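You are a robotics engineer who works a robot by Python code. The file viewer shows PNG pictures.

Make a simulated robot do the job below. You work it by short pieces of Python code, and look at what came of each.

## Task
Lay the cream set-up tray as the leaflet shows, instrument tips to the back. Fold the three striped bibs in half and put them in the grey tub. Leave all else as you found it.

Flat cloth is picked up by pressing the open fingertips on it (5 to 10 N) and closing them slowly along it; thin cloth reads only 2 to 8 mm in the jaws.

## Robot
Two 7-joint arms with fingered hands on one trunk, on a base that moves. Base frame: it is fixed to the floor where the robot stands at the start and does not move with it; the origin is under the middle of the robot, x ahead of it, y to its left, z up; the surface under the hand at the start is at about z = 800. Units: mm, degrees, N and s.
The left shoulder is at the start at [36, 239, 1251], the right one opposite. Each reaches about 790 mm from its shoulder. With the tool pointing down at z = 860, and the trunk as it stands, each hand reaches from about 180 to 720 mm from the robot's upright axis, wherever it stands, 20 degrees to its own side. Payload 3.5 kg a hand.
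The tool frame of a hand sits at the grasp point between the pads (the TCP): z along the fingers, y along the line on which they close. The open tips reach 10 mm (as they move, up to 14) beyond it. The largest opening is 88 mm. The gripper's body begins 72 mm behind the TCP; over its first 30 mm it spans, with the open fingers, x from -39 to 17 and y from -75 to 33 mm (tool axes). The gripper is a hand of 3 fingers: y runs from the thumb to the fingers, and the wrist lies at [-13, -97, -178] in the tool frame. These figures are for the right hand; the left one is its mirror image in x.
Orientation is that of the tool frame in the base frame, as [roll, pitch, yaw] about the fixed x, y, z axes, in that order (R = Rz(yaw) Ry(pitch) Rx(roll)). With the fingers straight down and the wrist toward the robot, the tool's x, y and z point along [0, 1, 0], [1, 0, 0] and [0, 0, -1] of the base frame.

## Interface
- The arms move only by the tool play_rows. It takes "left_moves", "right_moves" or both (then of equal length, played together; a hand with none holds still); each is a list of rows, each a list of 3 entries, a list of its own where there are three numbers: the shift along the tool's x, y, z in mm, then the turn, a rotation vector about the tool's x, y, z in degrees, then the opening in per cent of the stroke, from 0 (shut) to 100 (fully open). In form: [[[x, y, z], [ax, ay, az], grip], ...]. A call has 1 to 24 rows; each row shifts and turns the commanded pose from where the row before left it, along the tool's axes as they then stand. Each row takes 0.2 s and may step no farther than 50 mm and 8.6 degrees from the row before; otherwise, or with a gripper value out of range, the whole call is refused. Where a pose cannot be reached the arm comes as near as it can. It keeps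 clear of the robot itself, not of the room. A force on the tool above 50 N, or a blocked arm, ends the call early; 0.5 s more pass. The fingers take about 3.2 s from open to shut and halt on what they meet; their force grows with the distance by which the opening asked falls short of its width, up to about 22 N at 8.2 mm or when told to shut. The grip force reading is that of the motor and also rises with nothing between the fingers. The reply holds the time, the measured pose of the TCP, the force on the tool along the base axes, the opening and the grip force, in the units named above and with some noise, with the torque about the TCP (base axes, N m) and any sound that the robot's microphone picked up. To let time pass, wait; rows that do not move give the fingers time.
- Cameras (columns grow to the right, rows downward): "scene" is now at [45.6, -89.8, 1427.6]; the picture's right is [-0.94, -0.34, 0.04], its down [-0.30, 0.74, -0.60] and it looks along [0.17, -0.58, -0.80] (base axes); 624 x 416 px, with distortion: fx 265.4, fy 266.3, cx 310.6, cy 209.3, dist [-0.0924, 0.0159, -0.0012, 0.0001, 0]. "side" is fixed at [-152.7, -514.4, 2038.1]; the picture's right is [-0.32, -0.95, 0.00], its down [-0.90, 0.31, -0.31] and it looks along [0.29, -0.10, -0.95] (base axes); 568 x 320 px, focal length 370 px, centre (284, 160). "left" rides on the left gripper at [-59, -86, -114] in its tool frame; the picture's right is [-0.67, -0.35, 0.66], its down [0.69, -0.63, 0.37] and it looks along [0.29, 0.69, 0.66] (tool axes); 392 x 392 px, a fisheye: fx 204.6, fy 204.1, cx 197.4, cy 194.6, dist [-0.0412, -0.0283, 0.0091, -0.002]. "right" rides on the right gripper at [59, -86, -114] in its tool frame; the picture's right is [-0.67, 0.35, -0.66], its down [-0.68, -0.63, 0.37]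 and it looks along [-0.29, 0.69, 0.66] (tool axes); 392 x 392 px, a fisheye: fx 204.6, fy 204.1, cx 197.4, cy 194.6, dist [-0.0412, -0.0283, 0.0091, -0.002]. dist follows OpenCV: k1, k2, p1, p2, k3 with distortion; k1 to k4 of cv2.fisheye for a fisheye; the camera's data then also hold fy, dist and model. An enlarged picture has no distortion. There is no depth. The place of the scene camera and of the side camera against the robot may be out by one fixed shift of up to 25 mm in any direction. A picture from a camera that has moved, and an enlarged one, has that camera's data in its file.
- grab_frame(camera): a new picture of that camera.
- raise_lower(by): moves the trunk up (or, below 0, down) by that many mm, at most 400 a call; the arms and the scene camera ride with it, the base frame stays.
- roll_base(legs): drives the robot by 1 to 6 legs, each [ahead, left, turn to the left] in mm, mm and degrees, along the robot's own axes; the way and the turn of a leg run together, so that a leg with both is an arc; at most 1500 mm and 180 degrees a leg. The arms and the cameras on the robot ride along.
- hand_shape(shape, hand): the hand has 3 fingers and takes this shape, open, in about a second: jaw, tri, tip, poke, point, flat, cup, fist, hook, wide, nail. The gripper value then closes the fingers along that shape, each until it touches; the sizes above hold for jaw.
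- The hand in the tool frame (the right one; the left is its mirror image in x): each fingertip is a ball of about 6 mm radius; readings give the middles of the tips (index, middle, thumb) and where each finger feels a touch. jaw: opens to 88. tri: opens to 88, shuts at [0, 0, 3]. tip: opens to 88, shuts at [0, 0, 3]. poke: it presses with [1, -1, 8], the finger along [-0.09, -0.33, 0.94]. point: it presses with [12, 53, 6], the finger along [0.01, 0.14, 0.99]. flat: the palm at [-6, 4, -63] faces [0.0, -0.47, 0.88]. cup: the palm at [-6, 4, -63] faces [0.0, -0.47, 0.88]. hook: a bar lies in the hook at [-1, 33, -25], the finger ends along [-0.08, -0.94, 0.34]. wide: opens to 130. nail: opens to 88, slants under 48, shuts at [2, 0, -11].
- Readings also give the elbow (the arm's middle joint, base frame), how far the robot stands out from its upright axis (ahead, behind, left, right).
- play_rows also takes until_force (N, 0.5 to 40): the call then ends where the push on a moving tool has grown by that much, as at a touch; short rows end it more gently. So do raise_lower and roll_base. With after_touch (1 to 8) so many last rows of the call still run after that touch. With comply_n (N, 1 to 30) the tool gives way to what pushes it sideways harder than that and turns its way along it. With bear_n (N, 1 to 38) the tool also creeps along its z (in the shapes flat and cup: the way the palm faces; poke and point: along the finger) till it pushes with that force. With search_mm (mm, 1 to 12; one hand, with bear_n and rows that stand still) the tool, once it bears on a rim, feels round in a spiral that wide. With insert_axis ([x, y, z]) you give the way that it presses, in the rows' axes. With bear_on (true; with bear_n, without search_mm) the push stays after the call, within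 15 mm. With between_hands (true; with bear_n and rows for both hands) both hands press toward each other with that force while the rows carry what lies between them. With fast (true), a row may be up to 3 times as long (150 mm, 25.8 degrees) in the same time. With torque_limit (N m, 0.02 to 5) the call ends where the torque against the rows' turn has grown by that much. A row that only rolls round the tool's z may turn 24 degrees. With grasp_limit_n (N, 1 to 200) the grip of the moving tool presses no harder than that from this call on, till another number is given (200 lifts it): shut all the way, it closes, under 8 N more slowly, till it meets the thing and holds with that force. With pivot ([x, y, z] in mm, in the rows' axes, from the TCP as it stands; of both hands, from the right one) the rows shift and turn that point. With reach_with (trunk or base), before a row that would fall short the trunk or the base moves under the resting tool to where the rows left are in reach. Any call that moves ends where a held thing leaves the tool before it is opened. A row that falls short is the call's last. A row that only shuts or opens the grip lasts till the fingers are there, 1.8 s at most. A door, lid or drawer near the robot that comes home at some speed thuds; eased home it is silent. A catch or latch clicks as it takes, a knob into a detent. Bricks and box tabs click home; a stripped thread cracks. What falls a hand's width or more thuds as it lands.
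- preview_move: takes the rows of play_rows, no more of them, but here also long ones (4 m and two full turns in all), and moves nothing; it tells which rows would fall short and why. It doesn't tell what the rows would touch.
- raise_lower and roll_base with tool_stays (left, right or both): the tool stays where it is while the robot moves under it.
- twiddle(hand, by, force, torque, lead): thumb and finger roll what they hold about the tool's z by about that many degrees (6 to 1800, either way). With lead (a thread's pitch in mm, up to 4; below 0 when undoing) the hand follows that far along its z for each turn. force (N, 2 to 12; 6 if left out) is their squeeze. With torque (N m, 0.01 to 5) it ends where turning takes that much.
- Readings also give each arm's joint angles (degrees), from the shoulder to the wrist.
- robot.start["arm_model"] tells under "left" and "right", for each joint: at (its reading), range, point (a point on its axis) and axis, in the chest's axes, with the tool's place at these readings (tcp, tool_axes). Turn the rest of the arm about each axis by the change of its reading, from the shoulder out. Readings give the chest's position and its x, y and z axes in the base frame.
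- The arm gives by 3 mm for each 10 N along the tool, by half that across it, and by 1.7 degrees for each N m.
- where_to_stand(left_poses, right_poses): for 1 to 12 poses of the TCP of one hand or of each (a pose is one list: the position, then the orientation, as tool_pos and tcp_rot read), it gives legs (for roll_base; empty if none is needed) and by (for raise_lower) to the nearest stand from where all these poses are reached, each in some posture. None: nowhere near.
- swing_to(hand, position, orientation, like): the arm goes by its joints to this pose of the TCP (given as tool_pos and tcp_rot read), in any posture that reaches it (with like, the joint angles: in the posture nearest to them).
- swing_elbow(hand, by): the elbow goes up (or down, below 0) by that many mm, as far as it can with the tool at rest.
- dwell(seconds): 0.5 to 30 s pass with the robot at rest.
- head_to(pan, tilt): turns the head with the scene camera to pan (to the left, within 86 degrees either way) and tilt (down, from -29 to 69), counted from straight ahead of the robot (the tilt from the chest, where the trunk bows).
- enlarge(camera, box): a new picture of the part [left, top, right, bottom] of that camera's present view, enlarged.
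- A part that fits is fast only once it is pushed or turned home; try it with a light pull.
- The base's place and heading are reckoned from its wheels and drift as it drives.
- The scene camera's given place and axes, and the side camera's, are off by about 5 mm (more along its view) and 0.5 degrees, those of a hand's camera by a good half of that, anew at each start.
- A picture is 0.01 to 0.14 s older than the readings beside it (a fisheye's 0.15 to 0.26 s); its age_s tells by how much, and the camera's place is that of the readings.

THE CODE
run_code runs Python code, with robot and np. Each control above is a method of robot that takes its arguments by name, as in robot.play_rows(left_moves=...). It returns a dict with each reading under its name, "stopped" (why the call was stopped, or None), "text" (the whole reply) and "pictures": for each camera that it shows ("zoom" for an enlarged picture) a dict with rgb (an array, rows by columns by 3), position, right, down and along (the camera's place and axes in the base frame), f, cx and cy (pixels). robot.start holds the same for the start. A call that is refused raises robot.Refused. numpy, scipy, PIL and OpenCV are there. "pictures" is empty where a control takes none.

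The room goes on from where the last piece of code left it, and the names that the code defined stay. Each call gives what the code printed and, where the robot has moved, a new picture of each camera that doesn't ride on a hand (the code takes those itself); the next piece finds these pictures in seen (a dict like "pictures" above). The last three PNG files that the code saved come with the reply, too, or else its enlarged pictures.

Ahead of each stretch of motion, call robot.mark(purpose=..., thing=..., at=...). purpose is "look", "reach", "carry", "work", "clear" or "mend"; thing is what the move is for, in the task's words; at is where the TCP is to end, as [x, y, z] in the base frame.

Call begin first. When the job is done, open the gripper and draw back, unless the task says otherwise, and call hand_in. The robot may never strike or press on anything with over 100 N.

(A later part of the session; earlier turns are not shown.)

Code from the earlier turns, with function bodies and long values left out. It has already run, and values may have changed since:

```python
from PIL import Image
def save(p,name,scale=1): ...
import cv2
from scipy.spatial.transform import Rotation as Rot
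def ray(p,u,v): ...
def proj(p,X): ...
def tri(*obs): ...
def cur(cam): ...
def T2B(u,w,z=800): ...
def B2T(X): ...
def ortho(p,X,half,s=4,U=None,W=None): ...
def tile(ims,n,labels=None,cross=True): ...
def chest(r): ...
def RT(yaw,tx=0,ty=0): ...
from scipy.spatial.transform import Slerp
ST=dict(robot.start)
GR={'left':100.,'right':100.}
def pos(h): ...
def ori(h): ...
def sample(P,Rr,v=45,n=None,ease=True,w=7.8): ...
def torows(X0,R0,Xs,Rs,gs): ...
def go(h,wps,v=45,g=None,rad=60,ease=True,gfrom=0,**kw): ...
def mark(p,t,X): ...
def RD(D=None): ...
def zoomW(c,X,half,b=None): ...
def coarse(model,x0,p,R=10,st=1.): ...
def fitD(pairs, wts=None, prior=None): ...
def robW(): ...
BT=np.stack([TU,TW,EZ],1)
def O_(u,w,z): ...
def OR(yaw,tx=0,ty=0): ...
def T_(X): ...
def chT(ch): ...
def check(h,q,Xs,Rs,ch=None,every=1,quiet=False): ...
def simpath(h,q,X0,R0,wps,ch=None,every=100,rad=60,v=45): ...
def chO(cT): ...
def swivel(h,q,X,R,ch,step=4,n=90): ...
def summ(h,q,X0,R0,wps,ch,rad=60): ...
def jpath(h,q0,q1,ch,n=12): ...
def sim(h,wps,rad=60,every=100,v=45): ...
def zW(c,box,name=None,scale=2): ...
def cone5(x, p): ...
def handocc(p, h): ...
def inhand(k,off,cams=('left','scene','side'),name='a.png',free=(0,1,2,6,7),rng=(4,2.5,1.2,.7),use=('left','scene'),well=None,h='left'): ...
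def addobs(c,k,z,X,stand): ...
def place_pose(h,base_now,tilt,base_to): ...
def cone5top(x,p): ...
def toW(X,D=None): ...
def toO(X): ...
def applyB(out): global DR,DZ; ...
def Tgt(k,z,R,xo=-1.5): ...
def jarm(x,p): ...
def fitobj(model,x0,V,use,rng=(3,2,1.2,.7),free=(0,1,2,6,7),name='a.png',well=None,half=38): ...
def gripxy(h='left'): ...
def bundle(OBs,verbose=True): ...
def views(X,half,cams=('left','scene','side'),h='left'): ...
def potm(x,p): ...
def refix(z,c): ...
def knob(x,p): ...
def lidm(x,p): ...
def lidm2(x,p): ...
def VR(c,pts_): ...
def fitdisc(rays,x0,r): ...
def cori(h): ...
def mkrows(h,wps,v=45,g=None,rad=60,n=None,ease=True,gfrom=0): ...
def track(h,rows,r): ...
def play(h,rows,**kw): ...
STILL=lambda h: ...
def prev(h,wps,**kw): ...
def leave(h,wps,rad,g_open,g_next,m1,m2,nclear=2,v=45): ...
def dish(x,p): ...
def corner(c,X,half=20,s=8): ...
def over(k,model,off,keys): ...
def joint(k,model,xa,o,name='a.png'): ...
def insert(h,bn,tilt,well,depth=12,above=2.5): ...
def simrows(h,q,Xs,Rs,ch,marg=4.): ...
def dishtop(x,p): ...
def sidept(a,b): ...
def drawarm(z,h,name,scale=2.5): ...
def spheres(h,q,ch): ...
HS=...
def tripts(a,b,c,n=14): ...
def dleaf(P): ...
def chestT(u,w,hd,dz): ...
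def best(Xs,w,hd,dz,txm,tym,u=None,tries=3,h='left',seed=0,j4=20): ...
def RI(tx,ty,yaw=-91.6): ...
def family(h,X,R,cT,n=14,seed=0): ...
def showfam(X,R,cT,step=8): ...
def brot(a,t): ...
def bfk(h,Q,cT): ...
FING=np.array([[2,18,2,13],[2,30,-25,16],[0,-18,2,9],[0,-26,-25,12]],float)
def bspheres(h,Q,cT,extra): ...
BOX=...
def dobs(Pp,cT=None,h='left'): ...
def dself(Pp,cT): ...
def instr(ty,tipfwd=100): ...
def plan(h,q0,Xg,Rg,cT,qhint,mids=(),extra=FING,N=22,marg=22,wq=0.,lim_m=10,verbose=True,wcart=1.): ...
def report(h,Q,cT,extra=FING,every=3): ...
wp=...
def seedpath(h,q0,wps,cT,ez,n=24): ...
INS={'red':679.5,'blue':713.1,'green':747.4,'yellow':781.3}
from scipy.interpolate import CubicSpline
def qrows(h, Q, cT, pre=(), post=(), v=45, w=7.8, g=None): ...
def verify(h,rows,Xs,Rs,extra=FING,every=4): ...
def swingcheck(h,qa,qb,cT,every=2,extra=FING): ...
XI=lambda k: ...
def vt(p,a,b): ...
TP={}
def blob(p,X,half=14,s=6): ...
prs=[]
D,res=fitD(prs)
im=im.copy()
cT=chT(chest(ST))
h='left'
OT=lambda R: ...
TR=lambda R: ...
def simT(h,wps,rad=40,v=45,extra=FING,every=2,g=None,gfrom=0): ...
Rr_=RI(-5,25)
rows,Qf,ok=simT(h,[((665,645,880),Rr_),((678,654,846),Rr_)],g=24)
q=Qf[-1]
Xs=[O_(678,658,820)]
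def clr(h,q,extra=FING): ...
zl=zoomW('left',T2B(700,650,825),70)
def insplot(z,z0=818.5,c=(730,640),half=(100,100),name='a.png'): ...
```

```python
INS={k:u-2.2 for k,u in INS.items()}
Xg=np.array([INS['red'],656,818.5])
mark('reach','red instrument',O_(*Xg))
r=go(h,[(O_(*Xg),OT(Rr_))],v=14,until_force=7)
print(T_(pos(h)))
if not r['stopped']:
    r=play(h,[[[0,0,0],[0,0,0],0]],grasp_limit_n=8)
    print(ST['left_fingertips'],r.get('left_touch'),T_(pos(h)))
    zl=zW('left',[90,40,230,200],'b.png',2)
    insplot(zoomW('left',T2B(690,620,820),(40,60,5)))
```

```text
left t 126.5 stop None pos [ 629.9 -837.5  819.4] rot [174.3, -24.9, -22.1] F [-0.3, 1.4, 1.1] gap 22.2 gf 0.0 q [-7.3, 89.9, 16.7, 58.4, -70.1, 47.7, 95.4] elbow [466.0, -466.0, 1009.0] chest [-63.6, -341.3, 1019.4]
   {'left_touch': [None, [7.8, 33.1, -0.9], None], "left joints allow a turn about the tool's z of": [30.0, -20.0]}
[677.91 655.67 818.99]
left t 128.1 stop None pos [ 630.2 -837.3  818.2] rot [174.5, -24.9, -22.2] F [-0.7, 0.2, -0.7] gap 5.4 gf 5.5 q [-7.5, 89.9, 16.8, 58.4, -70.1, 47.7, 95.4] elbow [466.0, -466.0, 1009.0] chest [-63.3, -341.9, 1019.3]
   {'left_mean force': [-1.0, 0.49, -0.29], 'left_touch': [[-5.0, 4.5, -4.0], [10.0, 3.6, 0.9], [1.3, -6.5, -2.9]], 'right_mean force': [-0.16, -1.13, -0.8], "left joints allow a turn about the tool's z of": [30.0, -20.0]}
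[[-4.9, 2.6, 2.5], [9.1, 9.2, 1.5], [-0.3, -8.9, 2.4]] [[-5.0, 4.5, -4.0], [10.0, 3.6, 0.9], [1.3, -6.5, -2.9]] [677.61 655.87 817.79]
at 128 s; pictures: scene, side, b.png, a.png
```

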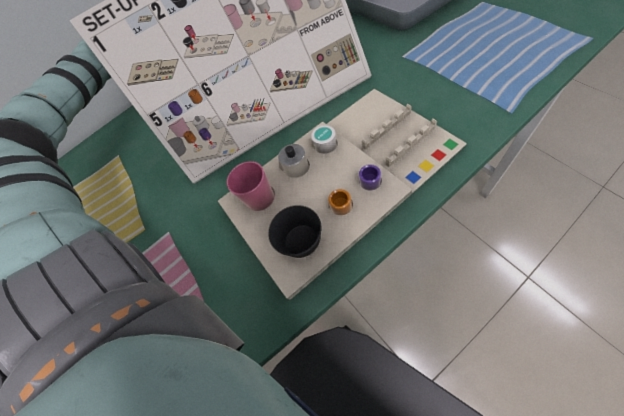

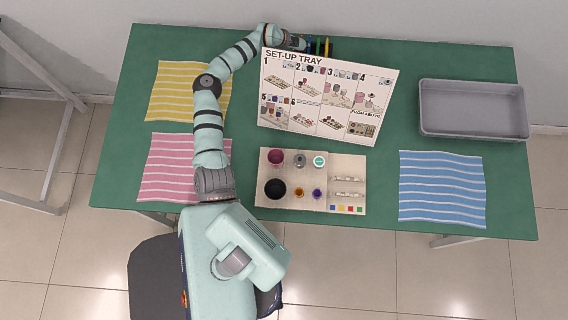

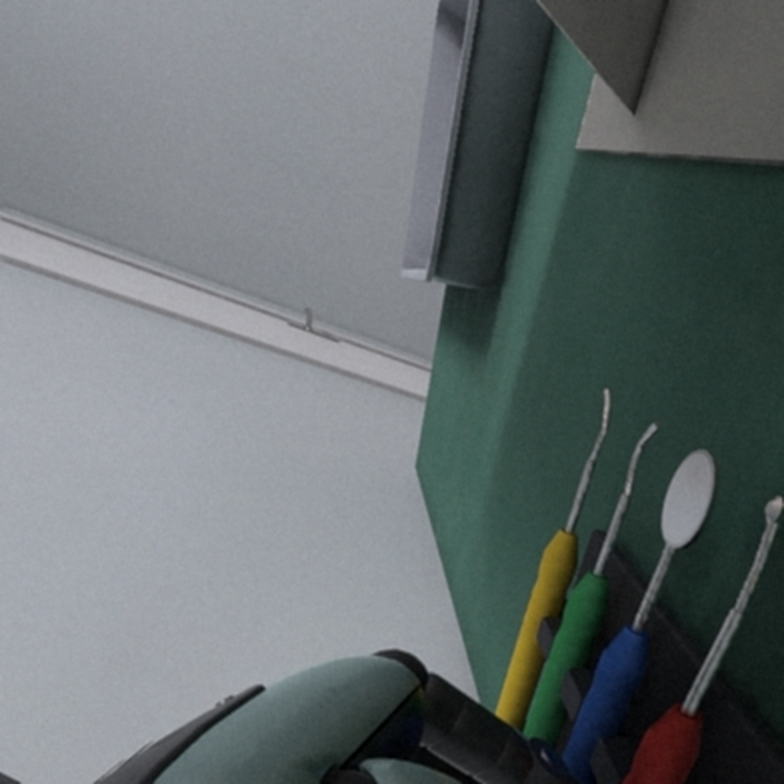

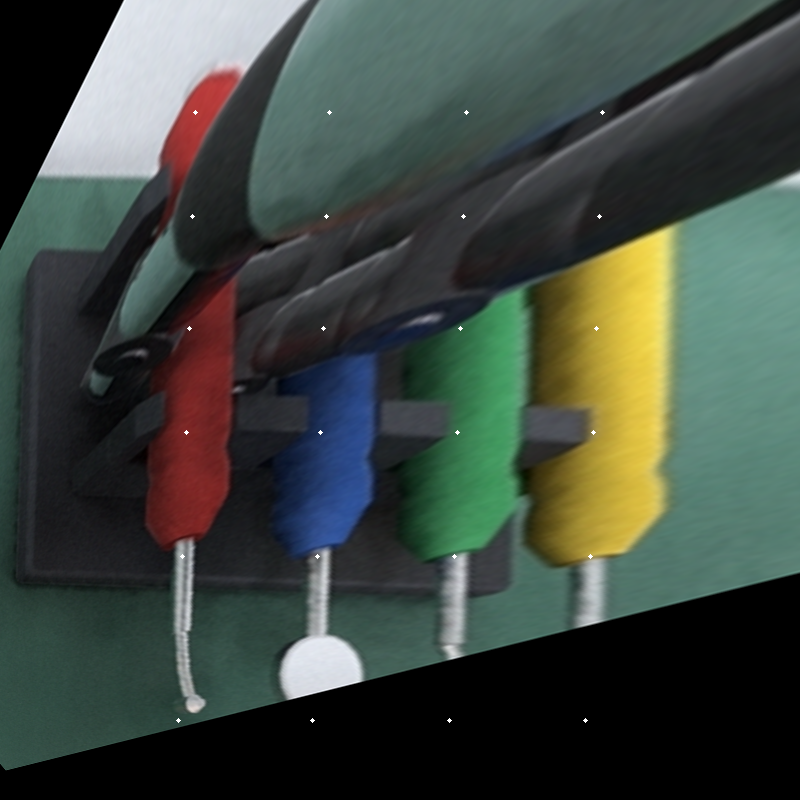

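```python
import time
SL={'blue':825.,'yellow':855.,'red':885.,'green':915.}
EX=np.r_[FING,instr(25)]
def plancarry(k,Rp,Q0=None,marg=36):
    cT=chT(chest(ST)); X0=T_(pos(h)); R0=TR(cori(h))
    Xl=X0+[-3,-2,26]
    q1=simrows(h,ST[h+'_joint angles'],[O_(*Xl)],[OT(R0)],chest(ST))[0]
    Xg=np.array([SL[k],131,852.])
    if Q0 is None:
        w=wp[:-2]+[((SL[k]-13,131,890),Rp),(Xg,Rp)]
        Q0=seedpath(h,q1,w,cT,ez=[970,950,930,930,960,1010,1060])
    t=time.time(); Q=plan(h,q1,Xg,Rp,cT,Q0[-1],mids=list(Q0[2:-1]),extra=EX,N=24,marg=marg); print(time.time()-t)
    return Q
Rp=RT(90,0,25)
Qr=plancarry('red',Rp)
```

```text
cost 1670 it 16
  0 tcp [675. 654. 844.] yaw -92 z [ 0.1  0.4 -0.9] q [-15.  92.  24.  60. -70.  49.  97.] E [ 394.  361. 1024.] clr 6(#22) self 351
  3 tcp [591. 607. 984.] yaw -103 z [ 0.5  0.3 -0.8] q [-33.  76.  70.  65. -67.  77.  77.] E [ 311.  330. 1004.] clr 53(#31) self 343
  6 tcp [ 496.  497. 1051.] yaw -128 z [ 0.8  0.2 -0.5] q [-35.  56.  89.  81. -60.  96.  64.] E [242. 270. 952.] clr 39(#22) self 303
  9 tcp [ 516.  351. 1073.] yaw -173 z [ 0.9 -0.2 -0.3] q [-25.  49.  89. 101. -50. 108.  55.] E [256. 258. 893.] clr 51(#6) self 288
  12 tcp [ 595.  225. 1067.] yaw 147 z [ 0.7 -0.6 -0.3] q [ -7.  59.  68. 116. -46. 112.  39.] E [339. 316. 887.] clr 36(#14) self 197
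  15 tcp [ 673.  157. 1048.] yaw 123 z [ 0.4 -0.8 -0.4] q [ 16.  79.  32. 115. -48. 116.  16.] E [437. 366. 960.] clr 36(#8) self 153
  18 tcp [ 733.  153. 1019.] yaw 113 z [ 0.4 -0.7 -0.6] q [ 47.  89.  -2. 108. -64. 124.  -5.] E [ 500.  372. 1019.] clr 37(#7) self 184
  21 tcp [807. 152. 961.] yaw 102 z [ 0.2 -0.7 -0.7] q [ 75.  75. -33.  96. -93. 142. -21.] E [ 598.  351. 1012.] clr 41(#7) self 248
  24 tcp [885. 131. 852.] yaw 90 z [ 0.  -0.4 -0.9] q [  96.   55.  -70.   72. -117.  152.  -41.] E [ 707.  279. 1022.] clr 14(#22) self 266
  min clearance 6 (knot 0, sphere 22), arm 36, self 153, joint margin 12, TCP way 1046
9.577987670898438
at 128 s; pictures: none, as the robot has not moved
```

```python
def qrows2(h,Q,pre=(),post=(),v=45,w=7.8,g=None,slow=0):
    cT=chT(chest(ST)); t=np.linspace(0,1,len(Q)); Qd=CubicSpline(t,Q)(np.linspace(0,1,200)); X,R,_,_=bfk(h,Qd,cT)
    def seg(Xa,Ra,Xb,Rb_,n=20):
        s=np.linspace(0,1,n+1); return Xa+(np.array(Xb)-Xa)*s[:,None],Slerp([0,1],Rot.from_matrix([Ra,Rb_]))(s).as_matrix()
    X0=T_(pos(h)); R0=TR(cori(h))
    if not pre:
        eX=X0-X[0]; eR=Rot.from_matrix(R0@R[0].T).as_rotvec(); k=np.clip(1-np.linspace(0,1,200)*1.3,0,1)[:,None]; X=X+k*eX; R=Rot.from_rotvec(k*eR).as_matrix()@R
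    a,b=seg(X0,R0,X[0],R[0]); X=np.r_[a[:-1],X]; R=np.r_[b[:-1],R]
    for Xp,Rp_ in post:
        a,b=seg(X[-1],R[-1],Xp,Rp_); X=np.r_[X,a[1:]]; R=np.r_[R,b[1:]]
    Xo=np.array([O_(*x) for x in X]); Ro=Rot.from_matrix(RD().T@BT@R)
    Xs,Rs=sample(Xo,Ro,v,w=w)
    if slow:   # a gentle first row, straight up out of the slot
        Xs=np.r_[[pos(h)+[0,0,slow]],Xs]; Rs=np.r_[[cori(h)],Rs]
    return torows(pos(h),cori(h),Xs,Rs,[GR[h] if g is None else g]*len(Xs)),Xs,Rs
rows,Xs,Rs=qrows2(h,Qr,pre=True,slow=7)
Qf,ok=verify(h,rows,Xs,Rs,EX,2)
print(simrows(h,Qf[-1],[O_(885,131,820)],[OT(Rp)],chest(ST)))
print(np.round([r_[0] for r_ in rows[:5]],1))
```

```text
33 rows
  0 tcp [678. 656. 825.] yaw -92 z [ 0.1  0.4 -0.9] q [ -9.  91.  18.  59. -70.  48.  96.] E [ 398.  363. 1012.] clr -13(#22) self 352
  2 tcp [669. 651. 877.] yaw -93 z [ 0.2  0.4 -0.9] q [-20.  91.  35.  60. -68.  54.  93.] E [ 383.  358. 1026.] clr 34(#26) self 351
  4 tcp [628. 629. 950.] yaw -99 z [ 0.4  0.3 -0.9] q [-29.  83.  59.  61. -68.  69.  83.] E [ 340.  344. 1016.] clr 56(#26) self 349
  6 tcp [ 568.  590. 1001.] yaw -107 z [ 0.6  0.3 -0.8] q [-35.  72.  76.  67. -66.  81.  74.] E [293. 319. 997.] clr 36(#31) self 337
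  8 tcp [ 513.  533. 1037.] yaw -119 z [ 0.7  0.2 -0.6] q [-37.  61.  86.  75. -62.  91.  67.] E [253. 285. 970.] clr 40(#23) self 315
  10 tcp [ 490.  459. 1061.] yaw -139 z [ 0.9  0.1 -0.5] q [-34.  52.  91.  86. -56. 100.  62.] E [236. 258. 936.] clr 39(#26) self 293
  12 tcp [ 500.  392. 1071.] yaw -160 z [ 0.9 -0.  -0.4] q [-29.  49.  91.  96. -52. 105.  57.] E [242. 252. 908.] clr 60(#26) self 286
  14 tcp [ 524.  335. 1073.] yaw -178 z [ 0.9 -0.2 -0.3] q [-23.  49.  87. 104. -49. 108.  53.] E [261. 261. 890.] clr 48(#6) self 290
  16 tcp [ 552.  285. 1072.] yaw 166 z [ 0.9 -0.4 -0.3] q [-17.  52.  81. 110. -47. 110.  48.] E [289. 280. 881.] clr 39(#6) self 258
  18 tcp [ 583.  240. 1069.] yaw 152 z [ 0.8 -0.6 -0.3] q [-10.  57.  72. 115. -46. 112.  42.] E [323. 306. 884.] clr 42(#6) self 212
  20 tcp [ 617.  200. 1063.] yaw 138 z [ 0.6 -0.7 -0.3] q [ -2.  65.  59. 117. -45. 113.  33.] E [366. 334. 902.] clr 42(#14) self 175
  22 tcp [ 659.  165. 1053.] yaw 126 z [ 0.5 -0.8 -0.4] q [ 10.  76.  40. 116. -46. 115.  20.] E [419. 361. 944.] clr 38(#9) self 154
  24 tcp [ 703.  148. 1036.] yaw 118 z [ 0.4 -0.8 -0.5] q [ 28.  89.  15. 111. -52. 118.   3.] E [ 464.  372. 1010.] clr 42(#7) self 161
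  26 tcp [ 747.  155. 1010.] yaw 111 z [ 0.4 -0.7 -0.6] q [ 55.  89. -12. 107. -68. 126.  -9.] E [ 513.  371. 1029.] clr 42(#7) self 195
  28 tcp [812. 151. 956.] yaw 101 z [ 0.2 -0.7 -0.7] q [ 78.  75. -37.  95. -94. 142. -22.] E [ 603.  349. 1016.] clr 43(#7) self 253
  30 tcp [866. 136. 888.] yaw 94 z [ 0.1 -0.5 -0.8] q [  91.   62.  -60.   80. -110.  150.  -35.] E [ 676.  307. 1020.] clr 50(#22) self 280
  32 tcp [885. 131. 852.] yaw 90 z [ 0.  -0.4 -0.9] q [  96.   55.  -71.   72. -116.  152.  -41.] E [ 707.  279. 1023.] clr 14(#22) self 265
  min clearance -13 (knot 0, sphere 22), arm 35, self 154, joint margin 12, TCP way 1066
  preview: in reach
[[  92.07   53.72  -69.07   71.94 -116.83  148.4   -39.66]]
[[  2.9   0.6  -6.3]
 [  4.   -1.1 -12.4]
 [ 13.3  -2.6 -37.6]
 [  8.   -8.4 -42.3]
 [  0.7 -13.2 -41.8]]
at 128 s; pictures: scene, side
```

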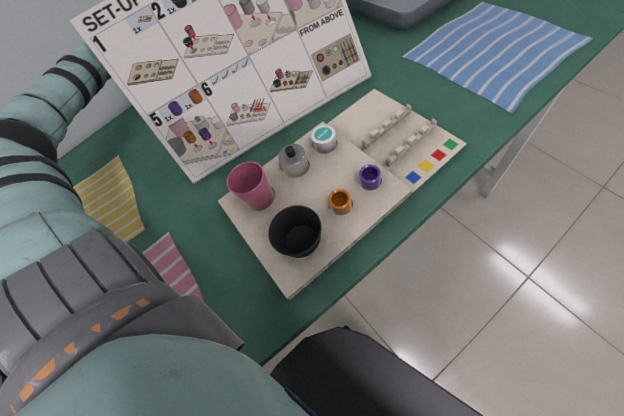

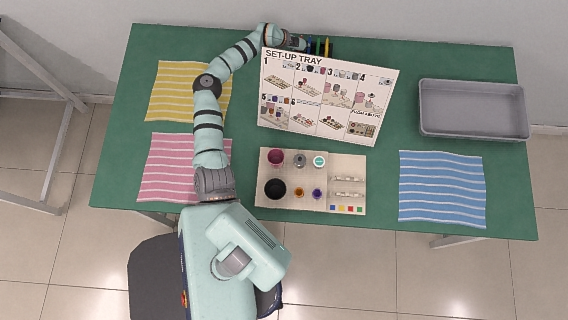

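```python
mark('carry','red instrument',O_(885,131,820))
r=play(h,rows[:14])
print(Qf[13].round(), T_(pos(h)), T_(ST['left_elbow']), ST['left_fingertips'], r.get('left_touch'))
Qf2,ok=verify(h,rows[14:],Xs[14:],Rs[14:],EX,2)
save(cur('left'),'c.png',2)
```

```text
left t 131.4 stop None pos [ 424.4 -569.1 1073.5] rot [116.0, -40.7, -49.0] F [1.4, 1.3, 2.4] gap 4.8 gf 5.6 q [-26.1, 48.9, 89.7, 99.2, -50.5, 107.2, 55.6] elbow [426.0, -288.0, 899.0] chest [-63.6, -341.5, 1018.5]
   {'left_touch': [[-3.6, 3.7, -5.3], [10.7, 4.2, 0.9], [0.4, -5.7, -4.0]], "left joints allow a turn about the tool's z of": [260.0, -100.0]}
[-26.  49.  89. 100. -50. 107.  55.] [ 510.99  361.72 1073.09] [251.55 253.5  898.59] [[-4.9, 2.6, 2.5], [9.9, 7.9, 1.6], [-0.3, -8.9, 2.4]] [[-3.6, 3.7, -5.3], [10.7, 4.2, 0.9], [0.4, -5.7, -4.0]]
19 rows
  0 tcp [ 524.  335. 1073.] yaw -178 z [ 0.9 -0.2 -0.3] q [-23.  49.  87. 104. -49. 108.  53.] E [262. 262. 889.] clr 47(#6) self 290
  2 tcp [ 552.  285. 1072.] yaw 166 z [ 0.9 -0.4 -0.3] q [-17.  52.  81. 110. -47. 110.  48.] E [289. 281. 880.] clr 38(#6) self 259
  4 tcp [ 583.  240. 1069.] yaw 152 z [ 0.8 -0.6 -0.3] q [-10.  57.  72. 115. -46. 112.  42.] E [324. 306. 883.] clr 41(#6) self 212
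  6 tcp [ 617.  200. 1063.] yaw 138 z [ 0.6 -0.7 -0.3] q [ -1.  65.  59. 117. -46. 113.  33.] E [367. 334. 901.] clr 42(#14) self 175
  8 tcp [ 659.  165. 1053.] yaw 126 z [ 0.5 -0.8 -0.4] q [ 11.  76.  40. 116. -47. 115.  20.] E [419. 360. 943.] clr 38(#9) self 155
  10 tcp [ 703.  148. 1036.] yaw 118 z [ 0.4 -0.8 -0.5] q [ 29.  89.  15. 111. -52. 118.   3.] E [ 464.  372. 1009.] clr 41(#7) self 162
  12 tcp [ 747.  155. 1010.] yaw 111 z [ 0.4 -0.7 -0.6] q [ 55.  89. -11. 106. -68. 126.  -9.] E [ 513.  370. 1028.] clr 42(#7) self 196
  14 tcp [812. 151. 956.] yaw 101 z [ 0.2 -0.7 -0.7] q [ 78.  75. -37.  95. -94. 142. -22.] E [ 603.  349. 1015.] clr 44(#7) self 253
  16 tcp [866. 136. 888.] yaw 94 z [ 0.1 -0.5 -0.8] q [  91.   62.  -60.   80. -110.  151.  -36.] E [ 676.  306. 1020.] clr 50(#22) self 280
  18 tcp [885. 131. 852.] yaw 90 z [ 0.  -0.4 -0.9] q [  96.   55.  -71.   72. -116.  152.  -42.] E [ 707.  278. 1022.] clr 14(#22) self 265
  min clearance 14 (knot 18, sphere 22), arm 35, self 155, joint margin 12, TCP way 537
  preview: in reach
at 131 s; pictures: scene, side, c.png
```

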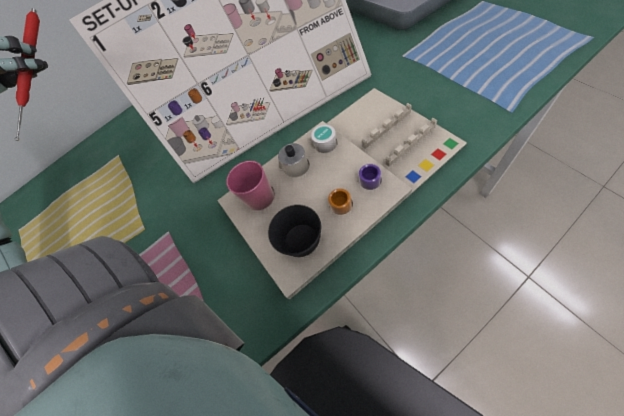

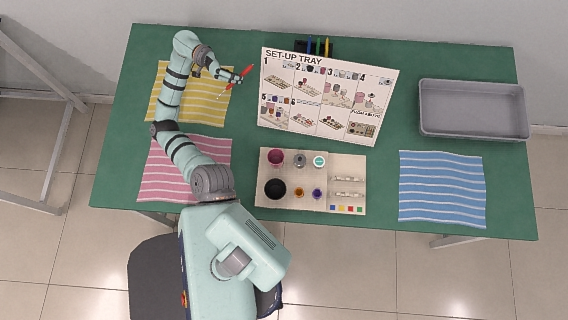

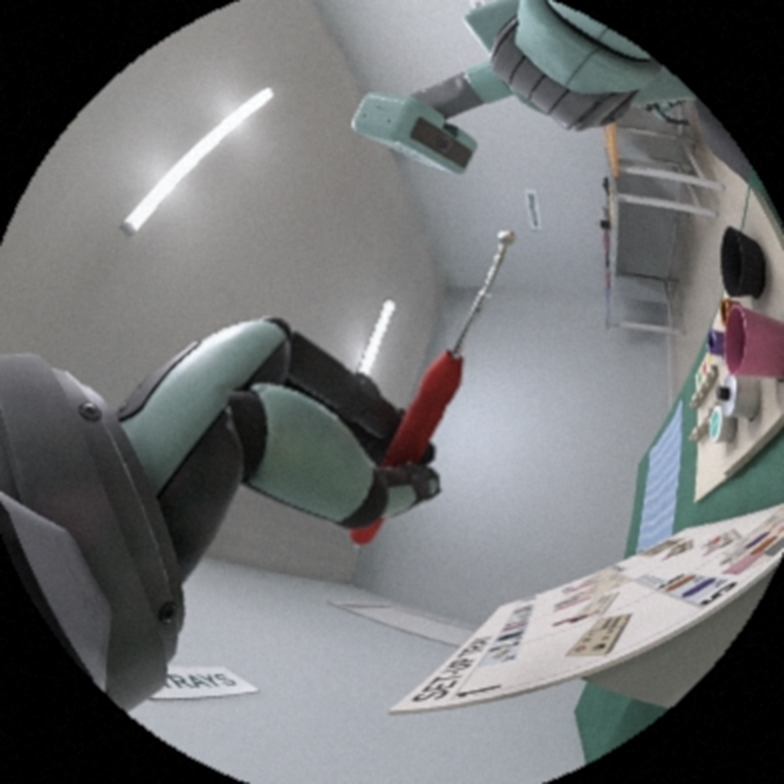

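```python
def toolW(h='left'): return toW(pos(h)),RD()@ori(h)
Xw,Rw=toolW()
a=Rot.from_euler('y',25,degrees=True).as_matrix().T@[1,0,0]; print(a)
Xc=Xw+Rw@(-20*a)
V={c:zoomW(c,Xc,62) for c in('left','scene','side')}
for c,n in zip(V,'abc'): save(V[c],n+'.png',2); print(c,V[c]['rgb'].shape,(Rw.T@(V[c]['position']-Xw)).round())
VR=V; XwR,RwR=Xw,Rw
```

```text
[0.91 0.   0.42]
left (392, 392, 3) [ -61.  -90. -117.]
scene (414, 624, 3) [-202.  389.  121.]
side (320, 568, 3) [ 316. 1067.  -87.]
at 131 s; pictures: a.png, b.png, c.png
```

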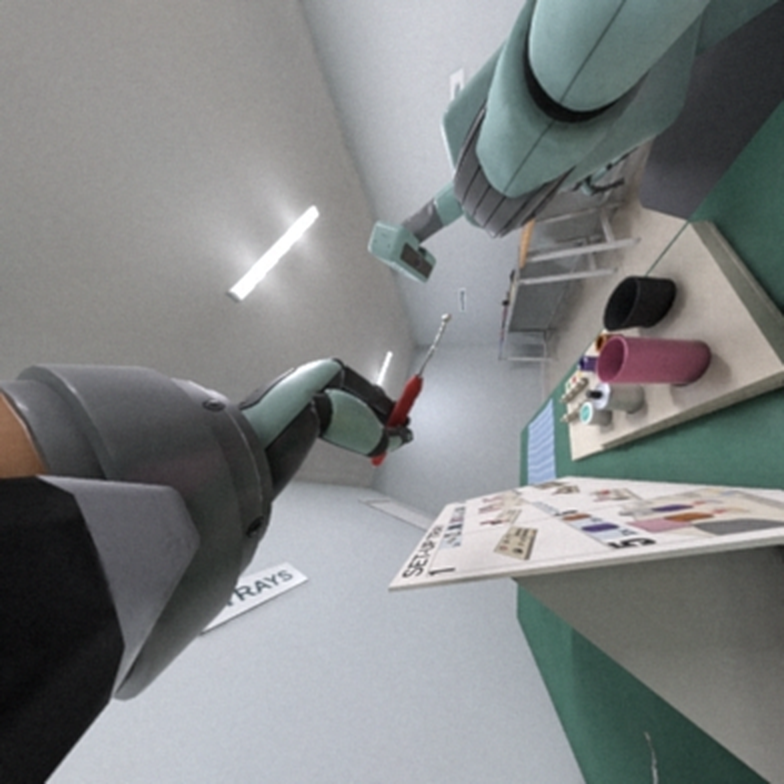

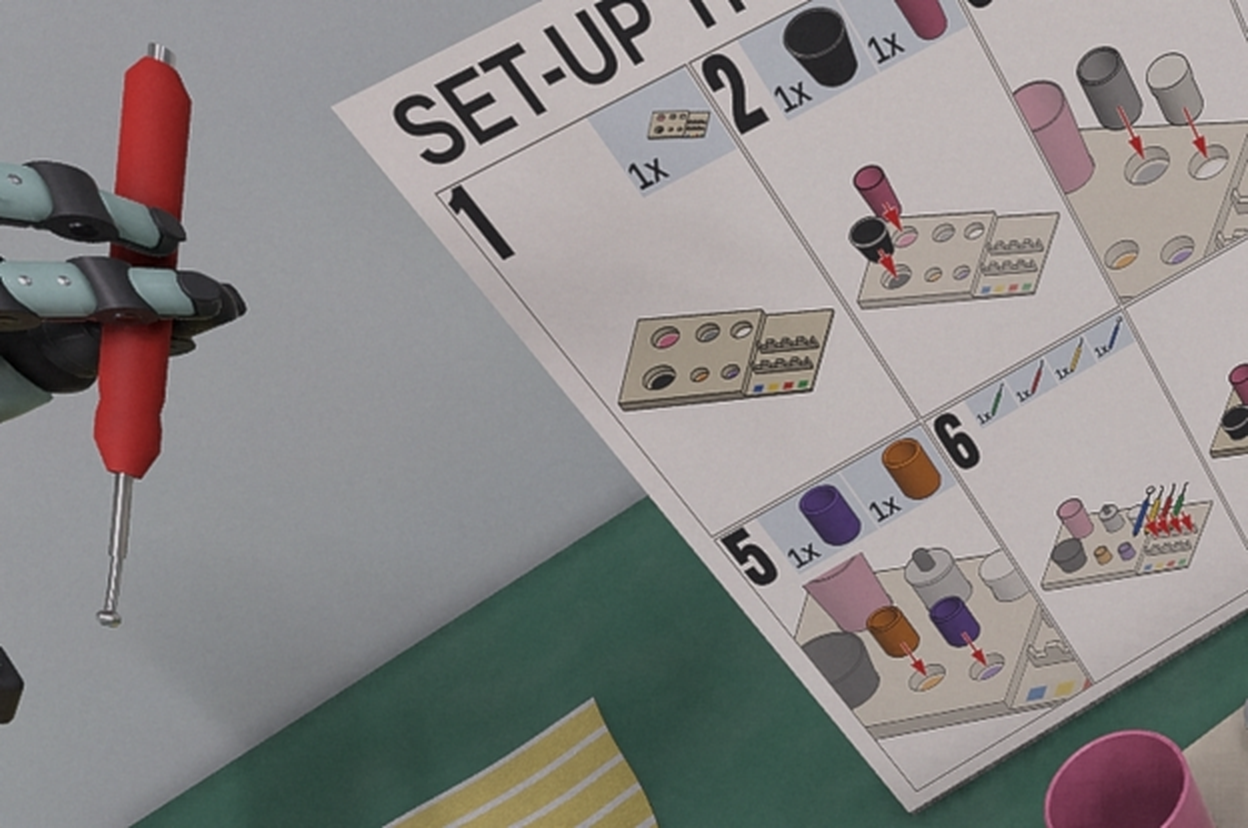

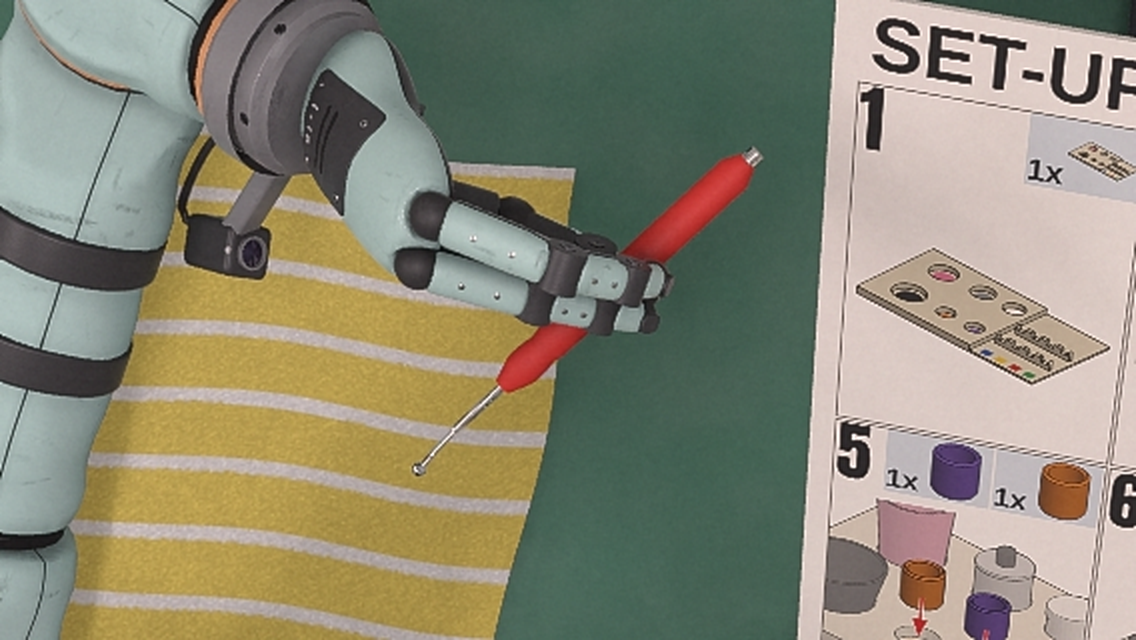

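```python
zl=zW('left',[140,105,310,285],'a.png',2); VR['left']=zl
def toTool(X): return RwR.T@(X-XwR)
for nm,s,d in [('neck',(124,473),(501,389)),('butt',(159,62),(747,162)),('tip',(109,620),(418,470))]:
    X,e=tri((VR['scene'],s[0]/2,s[1]/2),(VR['side'],d[0]/2,d[1]/2)); print(nm,toTool(X).round(1),e,(proj(zl,X)*2).round())
```

```text
neck [-45.   -3.7 -30.6] [0.5, 0.5] [[345. 324.]]
butt [52.6 -1.  17.1] [0.4, 0.4] [[181. 668.]]
tip [-80.6  -3.5 -47.4] [0.0, 0.0] [[451.  94.]]
at 131 s; pictures: a.png
```

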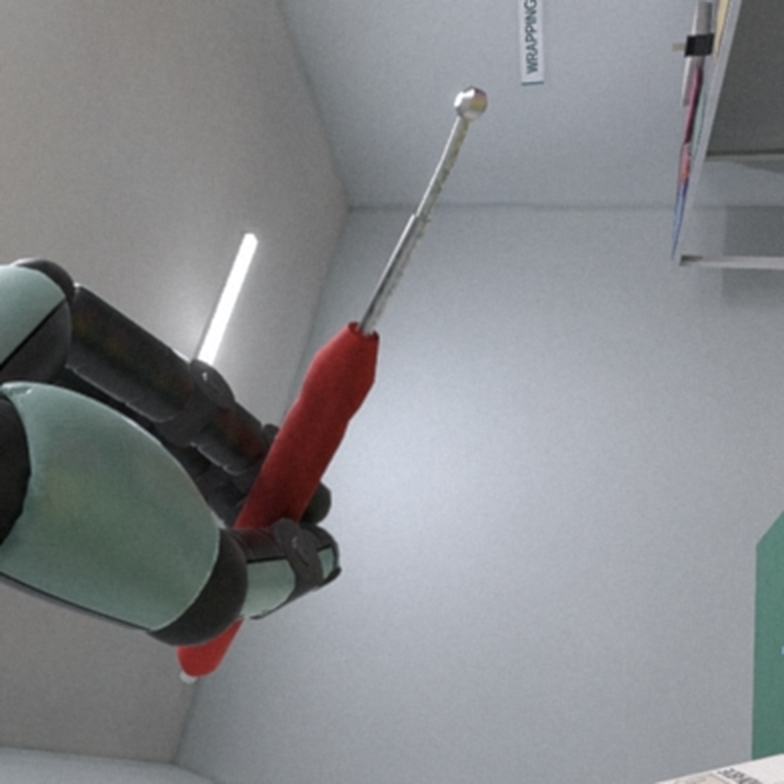

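```python
def rayT(z,u,v,Xw,Rw):
    o,d=ray(z,u,v); return Rw.T@(o-Xw),Rw.T@d
Pt={'neck':np.array([-45,-3.7,-30.6]),'butt':np.array([52.6,-1,17.1]),'tip':np.array([-80.6,-3.5,-47.4])}
ob={'neck':(364,329),'tip':(470,103),'butt':(191,671)}
A=np.zeros((3,3)); b=np.zeros(3); Ms={}
for k in Pt:
    o,d=rayT(zl,ob[k][0]/2,ob[k][1]/2,XwR,RwR); M=np.eye(3)-np.outer(d,d); A+=M; b+=M@(o-Pt[k]); Ms[k]=(o,M)
t=np.linalg.solve(A,b); print(t,[np.linalg.norm(Ms[k][1]@(Pt[k]+t-Ms[k][0])).round(2) for k in Pt])
nk,bt=Pt['neck']+t,Pt['butt']+t; ax=(bt-nk)/np.linalg.norm(bt-nk); print(nk,bt,ax,np.linalg.norm(bt-nk),np.degrees(np.arctan2(ax[2],ax[0])),np.degrees(np.arcsin(ax[1])),nk+ax*(-nk@ax))
```

```text
[-1.14 -1.34  2.51] [np.float64(0.5), np.float64(0.34), np.float64(0.23)]
[-46.14  -5.04 -28.09] [51.46 -2.34 19.61] [0.9  0.02 0.44] 108.66618609300687 26.046124588721206 1.4237596085199502 [ 2.27 -3.7  -4.43]
at 131 s; pictures: none, as the robot has not moved
```

```python
def placeI(k,nk,ax,roll=0,zax=819.5,wn=186):
    R=RT(90,roll,25); v=R@ax; tgt=np.array([0,-1.,0]); c=np.cross(v,tgt); R=Rot.from_rotvec(c/np.linalg.norm(c)*np.arcsin(np.linalg.norm(c))).as_matrix()@R
    return np.array([SL[k],wn,zax])-R@nk,R
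nk2=nk+np.array([61,90,117])/160*2.2
Xp,Rp2=placeI('red',nk2,ax); print(Xp,Rp2)
def retarget(Xs,Rs,Xg,Rg,n=8):
    Xs=Xs.copy(); Rs=Rs.copy(); dX=O_(*Xg)-Xs[-1]; dR=Rot.from_matrix(OT(Rg)@Rs[-1].T).as_rotvec()
    for i in range(len(Xs)):
        k=np.clip((i-(len(Xs)-1-n))/(n-2),0,1); Xs[i]+=k*dX; Rs[i]=Rot.from_rotvec(k*dR).as_matrix()@Rs[i]
    return Xs,Rs
X2,R2=retarget(Xs[14:],Rs[14:],Xp+[0,0,24],Rp2)
rows2=torows(pos(h),cori(h),X2,R2,[0]*len(X2)); print(max(np.linalg.norm(r_[0]) for r_ in rows2),max(np.linalg.norm(r_[1]) for r_ in rows2))
Qf2,ok=verify(h,rows2,X2,R2,EX,0)
if ok and max(np.linalg.norm(r_[0]) for r_ in rows2)<50 and max(np.linalg.norm(r_[1]) for r_ in rows2)<8.6:
    mark('carry','red instrument',O_(*Xp))
    r=play(h,rows2+STILL(h)); print(Qf2[-1].round(),T_(pos(h)),r.get('left_touch'))
    V={c:zoomW(c,T2B(885,150,830),(60,60,25)) for c in('scene','side')}; V['left']=zW('left',[130,90,340,300])
    for c,n in zip(V,'abc'): save(V[c],n+'.png',2)
```

```text
[882.5 133.6 815.6] [[ 0.02 -1.    0.01]
 [-0.9  -0.02 -0.44]
 [ 0.44  0.   -0.9 ]]
45.21475994262343 7.660353277387532
19 rows
  min clearance 2 (knot 18, sphere 22), arm 35, self 155, joint margin 14, TCP way 543
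  preview: in reach
left t 136.4 stop None pos [  69.4 -822.1  839. ] rot [-179.9, -26.0, 158.4] F [-1.6, 1.6, 0.2] gap 4.6 gf 6.0 q [93.7, 57.0, -69.6, 74.1, -112.7, 147.7, -37.8] elbow [280.0, -712.0, 1017.0] chest [-64.9, -343.1, 1019.0]
   {'left_touch': [[-3.8, 3.6, -4.8], [10.7, 3.7, 1.6], [1.1, -6.2, -4.6]], "left joints allow a turn about the tool's z of": [190.0, -180.0]}
[  93.   56.  -68.   73. -115.  150.  -39.] [882.47 133.61 838.59] [[-3.8, 3.6, -4.8], [10.7, 3.7, 1.6], [1.1, -6.2, -4.6]]
at 136 s; pictures: scene, side, a.png, b.png, c.png
```

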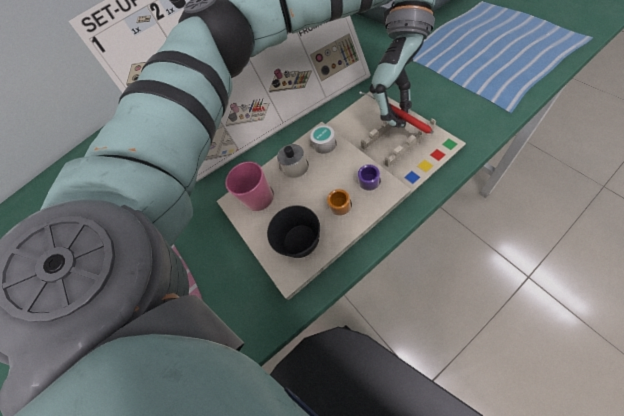

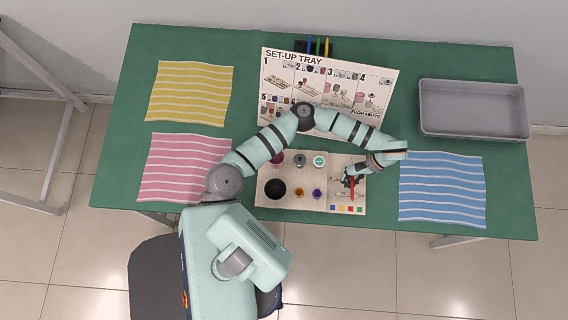

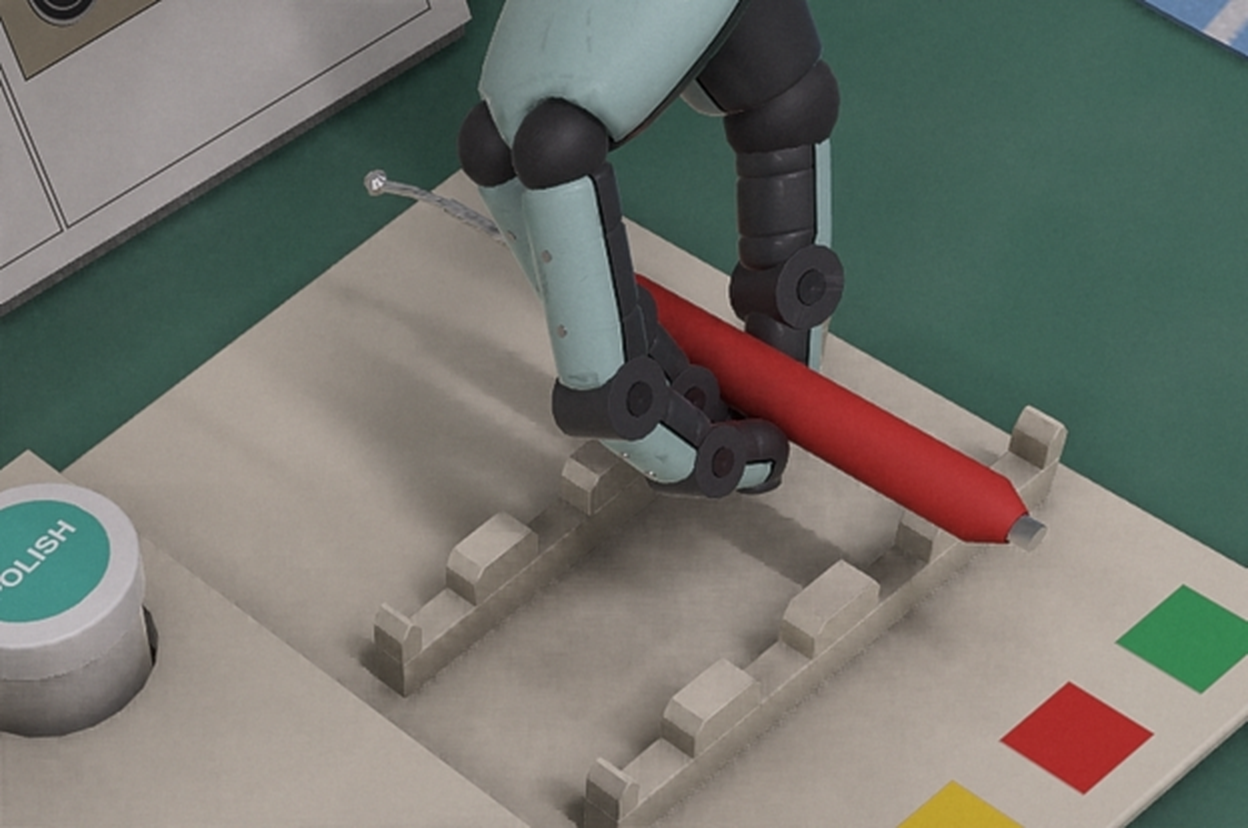

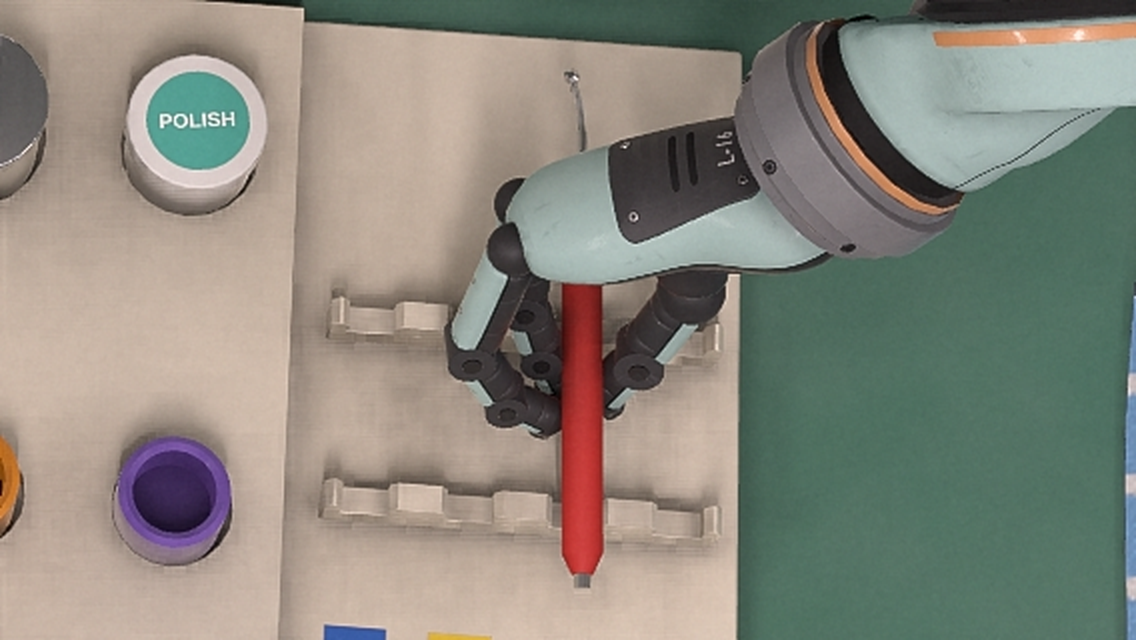

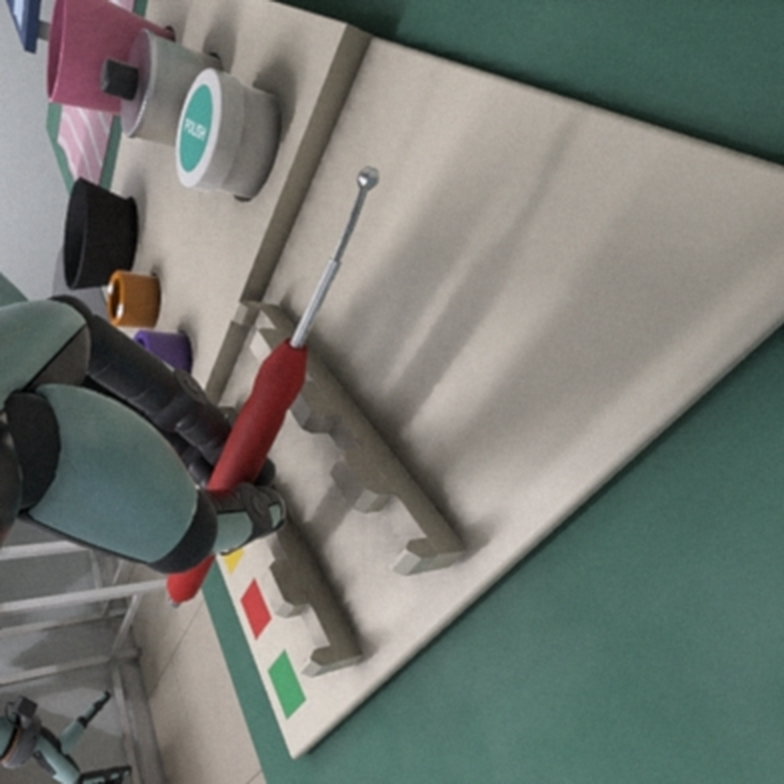

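```python
Xw,Rw=toolW()
def t2(s,d): return tri((V['scene'],s[0]/2,s[1]/2),(V['side'],d[0]/2,d[1]/2))
for nm,s,d in [('butt',(1030,534),(583,583)),('tip',(376,182),(571,77)),('mPIP',(636,398),(472,367)),('mDIP',(721,462),(506,414)),('iDIP',(694,398),(540,367)),('thIP',(812,286),(637,371)),('mMCP',(560,143),(510,249))]:
    X,e=t2(s,d); print(nm,B2T(X).round(1),(Rw.T@(X-Xw)).round(1),e)
ims=[]
for c in V:
    for k in('b2','b3','f2','f3'):
        ims.append(ortho(V[c],TP[k],14,8))
tile(ims,4).save('a.png')
for k in('red','green'):
    for c in('left','scene'):
        try: print(k,c,blob(V[c],TP[k])[1])
        except Exception as e: print(e)
print(ST['left_fingertips'])
```

```text
butt [883.6  74.9 843.4] [54.9  0.3 21.4] [0.3, 0.3]
tip [877.2 224.5 842.9] [-79.9   3.  -43.8] [0.2, 0.2]
mPIP [847.2 129.1 867.4] [ 15.9  35.3 -24.3] [0.1, 0.1]
mDIP [860.1 120.8 848.4] [15.3 22.7 -3.4] [0.2, 0.2]
iDIP [869.6 135.7 846.7] [ 1.4 12.8 -8.3] [0.2, 0.2]
thIP [896.  134.4 853.8] [  6.2 -13.6 -13.8] [0.6, 0.6]
mMCP [852.  153.3 902.5] [  9.6  29.8 -66.4] [0.5, 0.5]
red left (np.float64(2.8), np.float64(2.1), 290)
red scene (np.float64(0.4), np.float64(-0.6), 324)
green left (np.float64(2.6), np.float64(1.7), 300)
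green scene (np.float64(2.2), np.float64(-2.6), 413)
[[-3.9, 2.9, 3.1], [9.9, 7.9, 1.6], [-0.3, -8.9, 2.4]]
at 136 s; pictures: a.png
```

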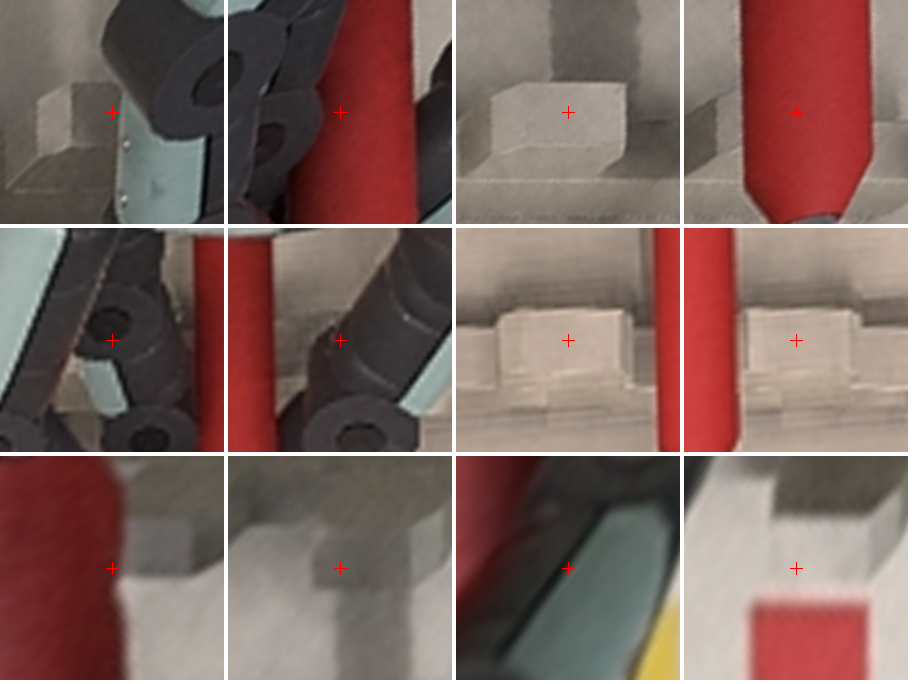

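```python
COL={'red':(190,40,40),'blue':(40,80,190),'green':(40,140,60),'yellow':(215,180,40)}
def hline(z,k,u0,ws,zax,half=12,s=8):
    # centre of the coloured handle across u, at the given w, assuming axis height zax
    out=[]
    for w in ws:
        im=ortho(z,T2B(u0,w,zax),(half,1.5),s).astype(float).mean(0); ch=im/im.sum(1,keepdims=True); c=np.array(COL[k],float); c/=c.sum()
        d=np.linalg.norm(ch-c,axis=1); m=d<.5*np.linalg.norm(c-1/3)
        if m.sum()<s*4: continue
        lab=np.cumsum(np.r_[0,np.diff(m.astype(int))!=0]); best=max(set(lab[m]),key=lambda l:(lab==l).sum()); i=np.nonzero(lab==best)[0]
        out.append((w,u0-half+(i.mean()+.5)/s,len(i)/s))
    return np.array(out)
L=hline(V['side'],'red',883,range(88,165,8),843.2); print(L.round(2))
pf=np.polyfit(L[:,0]-128.25,L[:,1],1); print(pf,np.degrees(pf[0]))
L2=hline(V['scene'],'red',883,range(88,130,6),843.2); print(L2.round(2))
```

```text
[[ 88.   883.19  11.38]
 [ 96.   882.94  11.38]
 [104.   882.75  11.5 ]
 [112.   882.62  11.25]
 [120.   882.    12.  ]
 [128.   882.    13.  ]
 [136.   882.38  12.25]
 [144.   881.81  11.62]
 [152.   881.69  11.38]
 [160.   881.56  11.12]]
[ -0.02 882.2 ] -1.250632308500746
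[[ 88.   883.44  14.88]
 [ 94.   883.31  14.88]
 [100.   883.19  14.88]
 [106.   883.12  14.75]
 [112.   883.    14.75]
 [118.   882.88  14.75]
 [124.   883.19  13.88]]
at 136 s; pictures: none, as the robot has not moved
```

```python
def lower_in(du,dw,dyaw,dz,dpitch=0):
    X0=T_(pos(h)); R0=TR(cori(h)); R1=Rot.from_euler('xz',[dpitch,dyaw],degrees=True).as_matrix()@R0
    X1=X0+[du,dw,dz]; Xm=X0+[du,dw,dz*.45]
    mark('carry',CURK+' instrument',O_(*X1))
    r=go(h,[(O_(*Xm),OT(R1)),(O_(*X1),OT(R1))],v=12,rad=4,until_force=5.5); print(X1,T_(pos(h)),r.get('left_touch')); return r
CURK='red'
r=lower_in(2.7,-2.3,-1.25,-22.5)
V={c:zoomW(c,T2B(885,150,820),(60,60,20)) for c in('scene','side')}
for c,n in zip(V,'ab'): save(V[c],n+'.png',2)
print(t2.__name__, hline(V['side'],'red',885,range(88,165,8),820.5).round(1).T, hline(V['scene'],'red',885,range(82,100,4),820.5).round(1).T)
```

```text
left t 137.9 stop None pos [  66.5 -823.8  817.9] rot [179.9, -26.0, 157.3] F [-1.0, 1.0, 3.8] gap 4.5 gf 8.0 q [92.6, 54.9, -71.0, 72.2, -113.1, 145.9, -39.2] elbow [272.0, -715.0, 1007.0] chest [-64.9, -342.6, 1019.2]
   {'left_touch': [[-6.0, 3.4, 1.9], [10.0, 3.6, 0.9], [1.4, -6.0, -3.9]], "left joints allow a turn about the tool's z of": [190.0, -180.0]}
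[885.17 131.31 816.09] [885.17 131.6  817.49] [[-6.0, 3.4, 1.9], [10.0, 3.6, 0.9], [1.4, -6.0, -3.9]]
t2 [[ 88.   96.  104.  112.  120.  128.  136.  144.  152. ]
 [884.8 884.9 885.1 885.1 884.8 885.1 885.8 885.4 885.6]
 [ 11.4  11.6  12.5  11.5  12.   12.5  12.1  11.8  11.5]] [[ 82.   86.   90.   94.   98. ]
 [885.2 885.8 885.8 885.8 885.7]
 [ 13.8  14.5  14.6  14.6  15.1]]
at 138 s; pictures: scene, side, a.png, b.png
```

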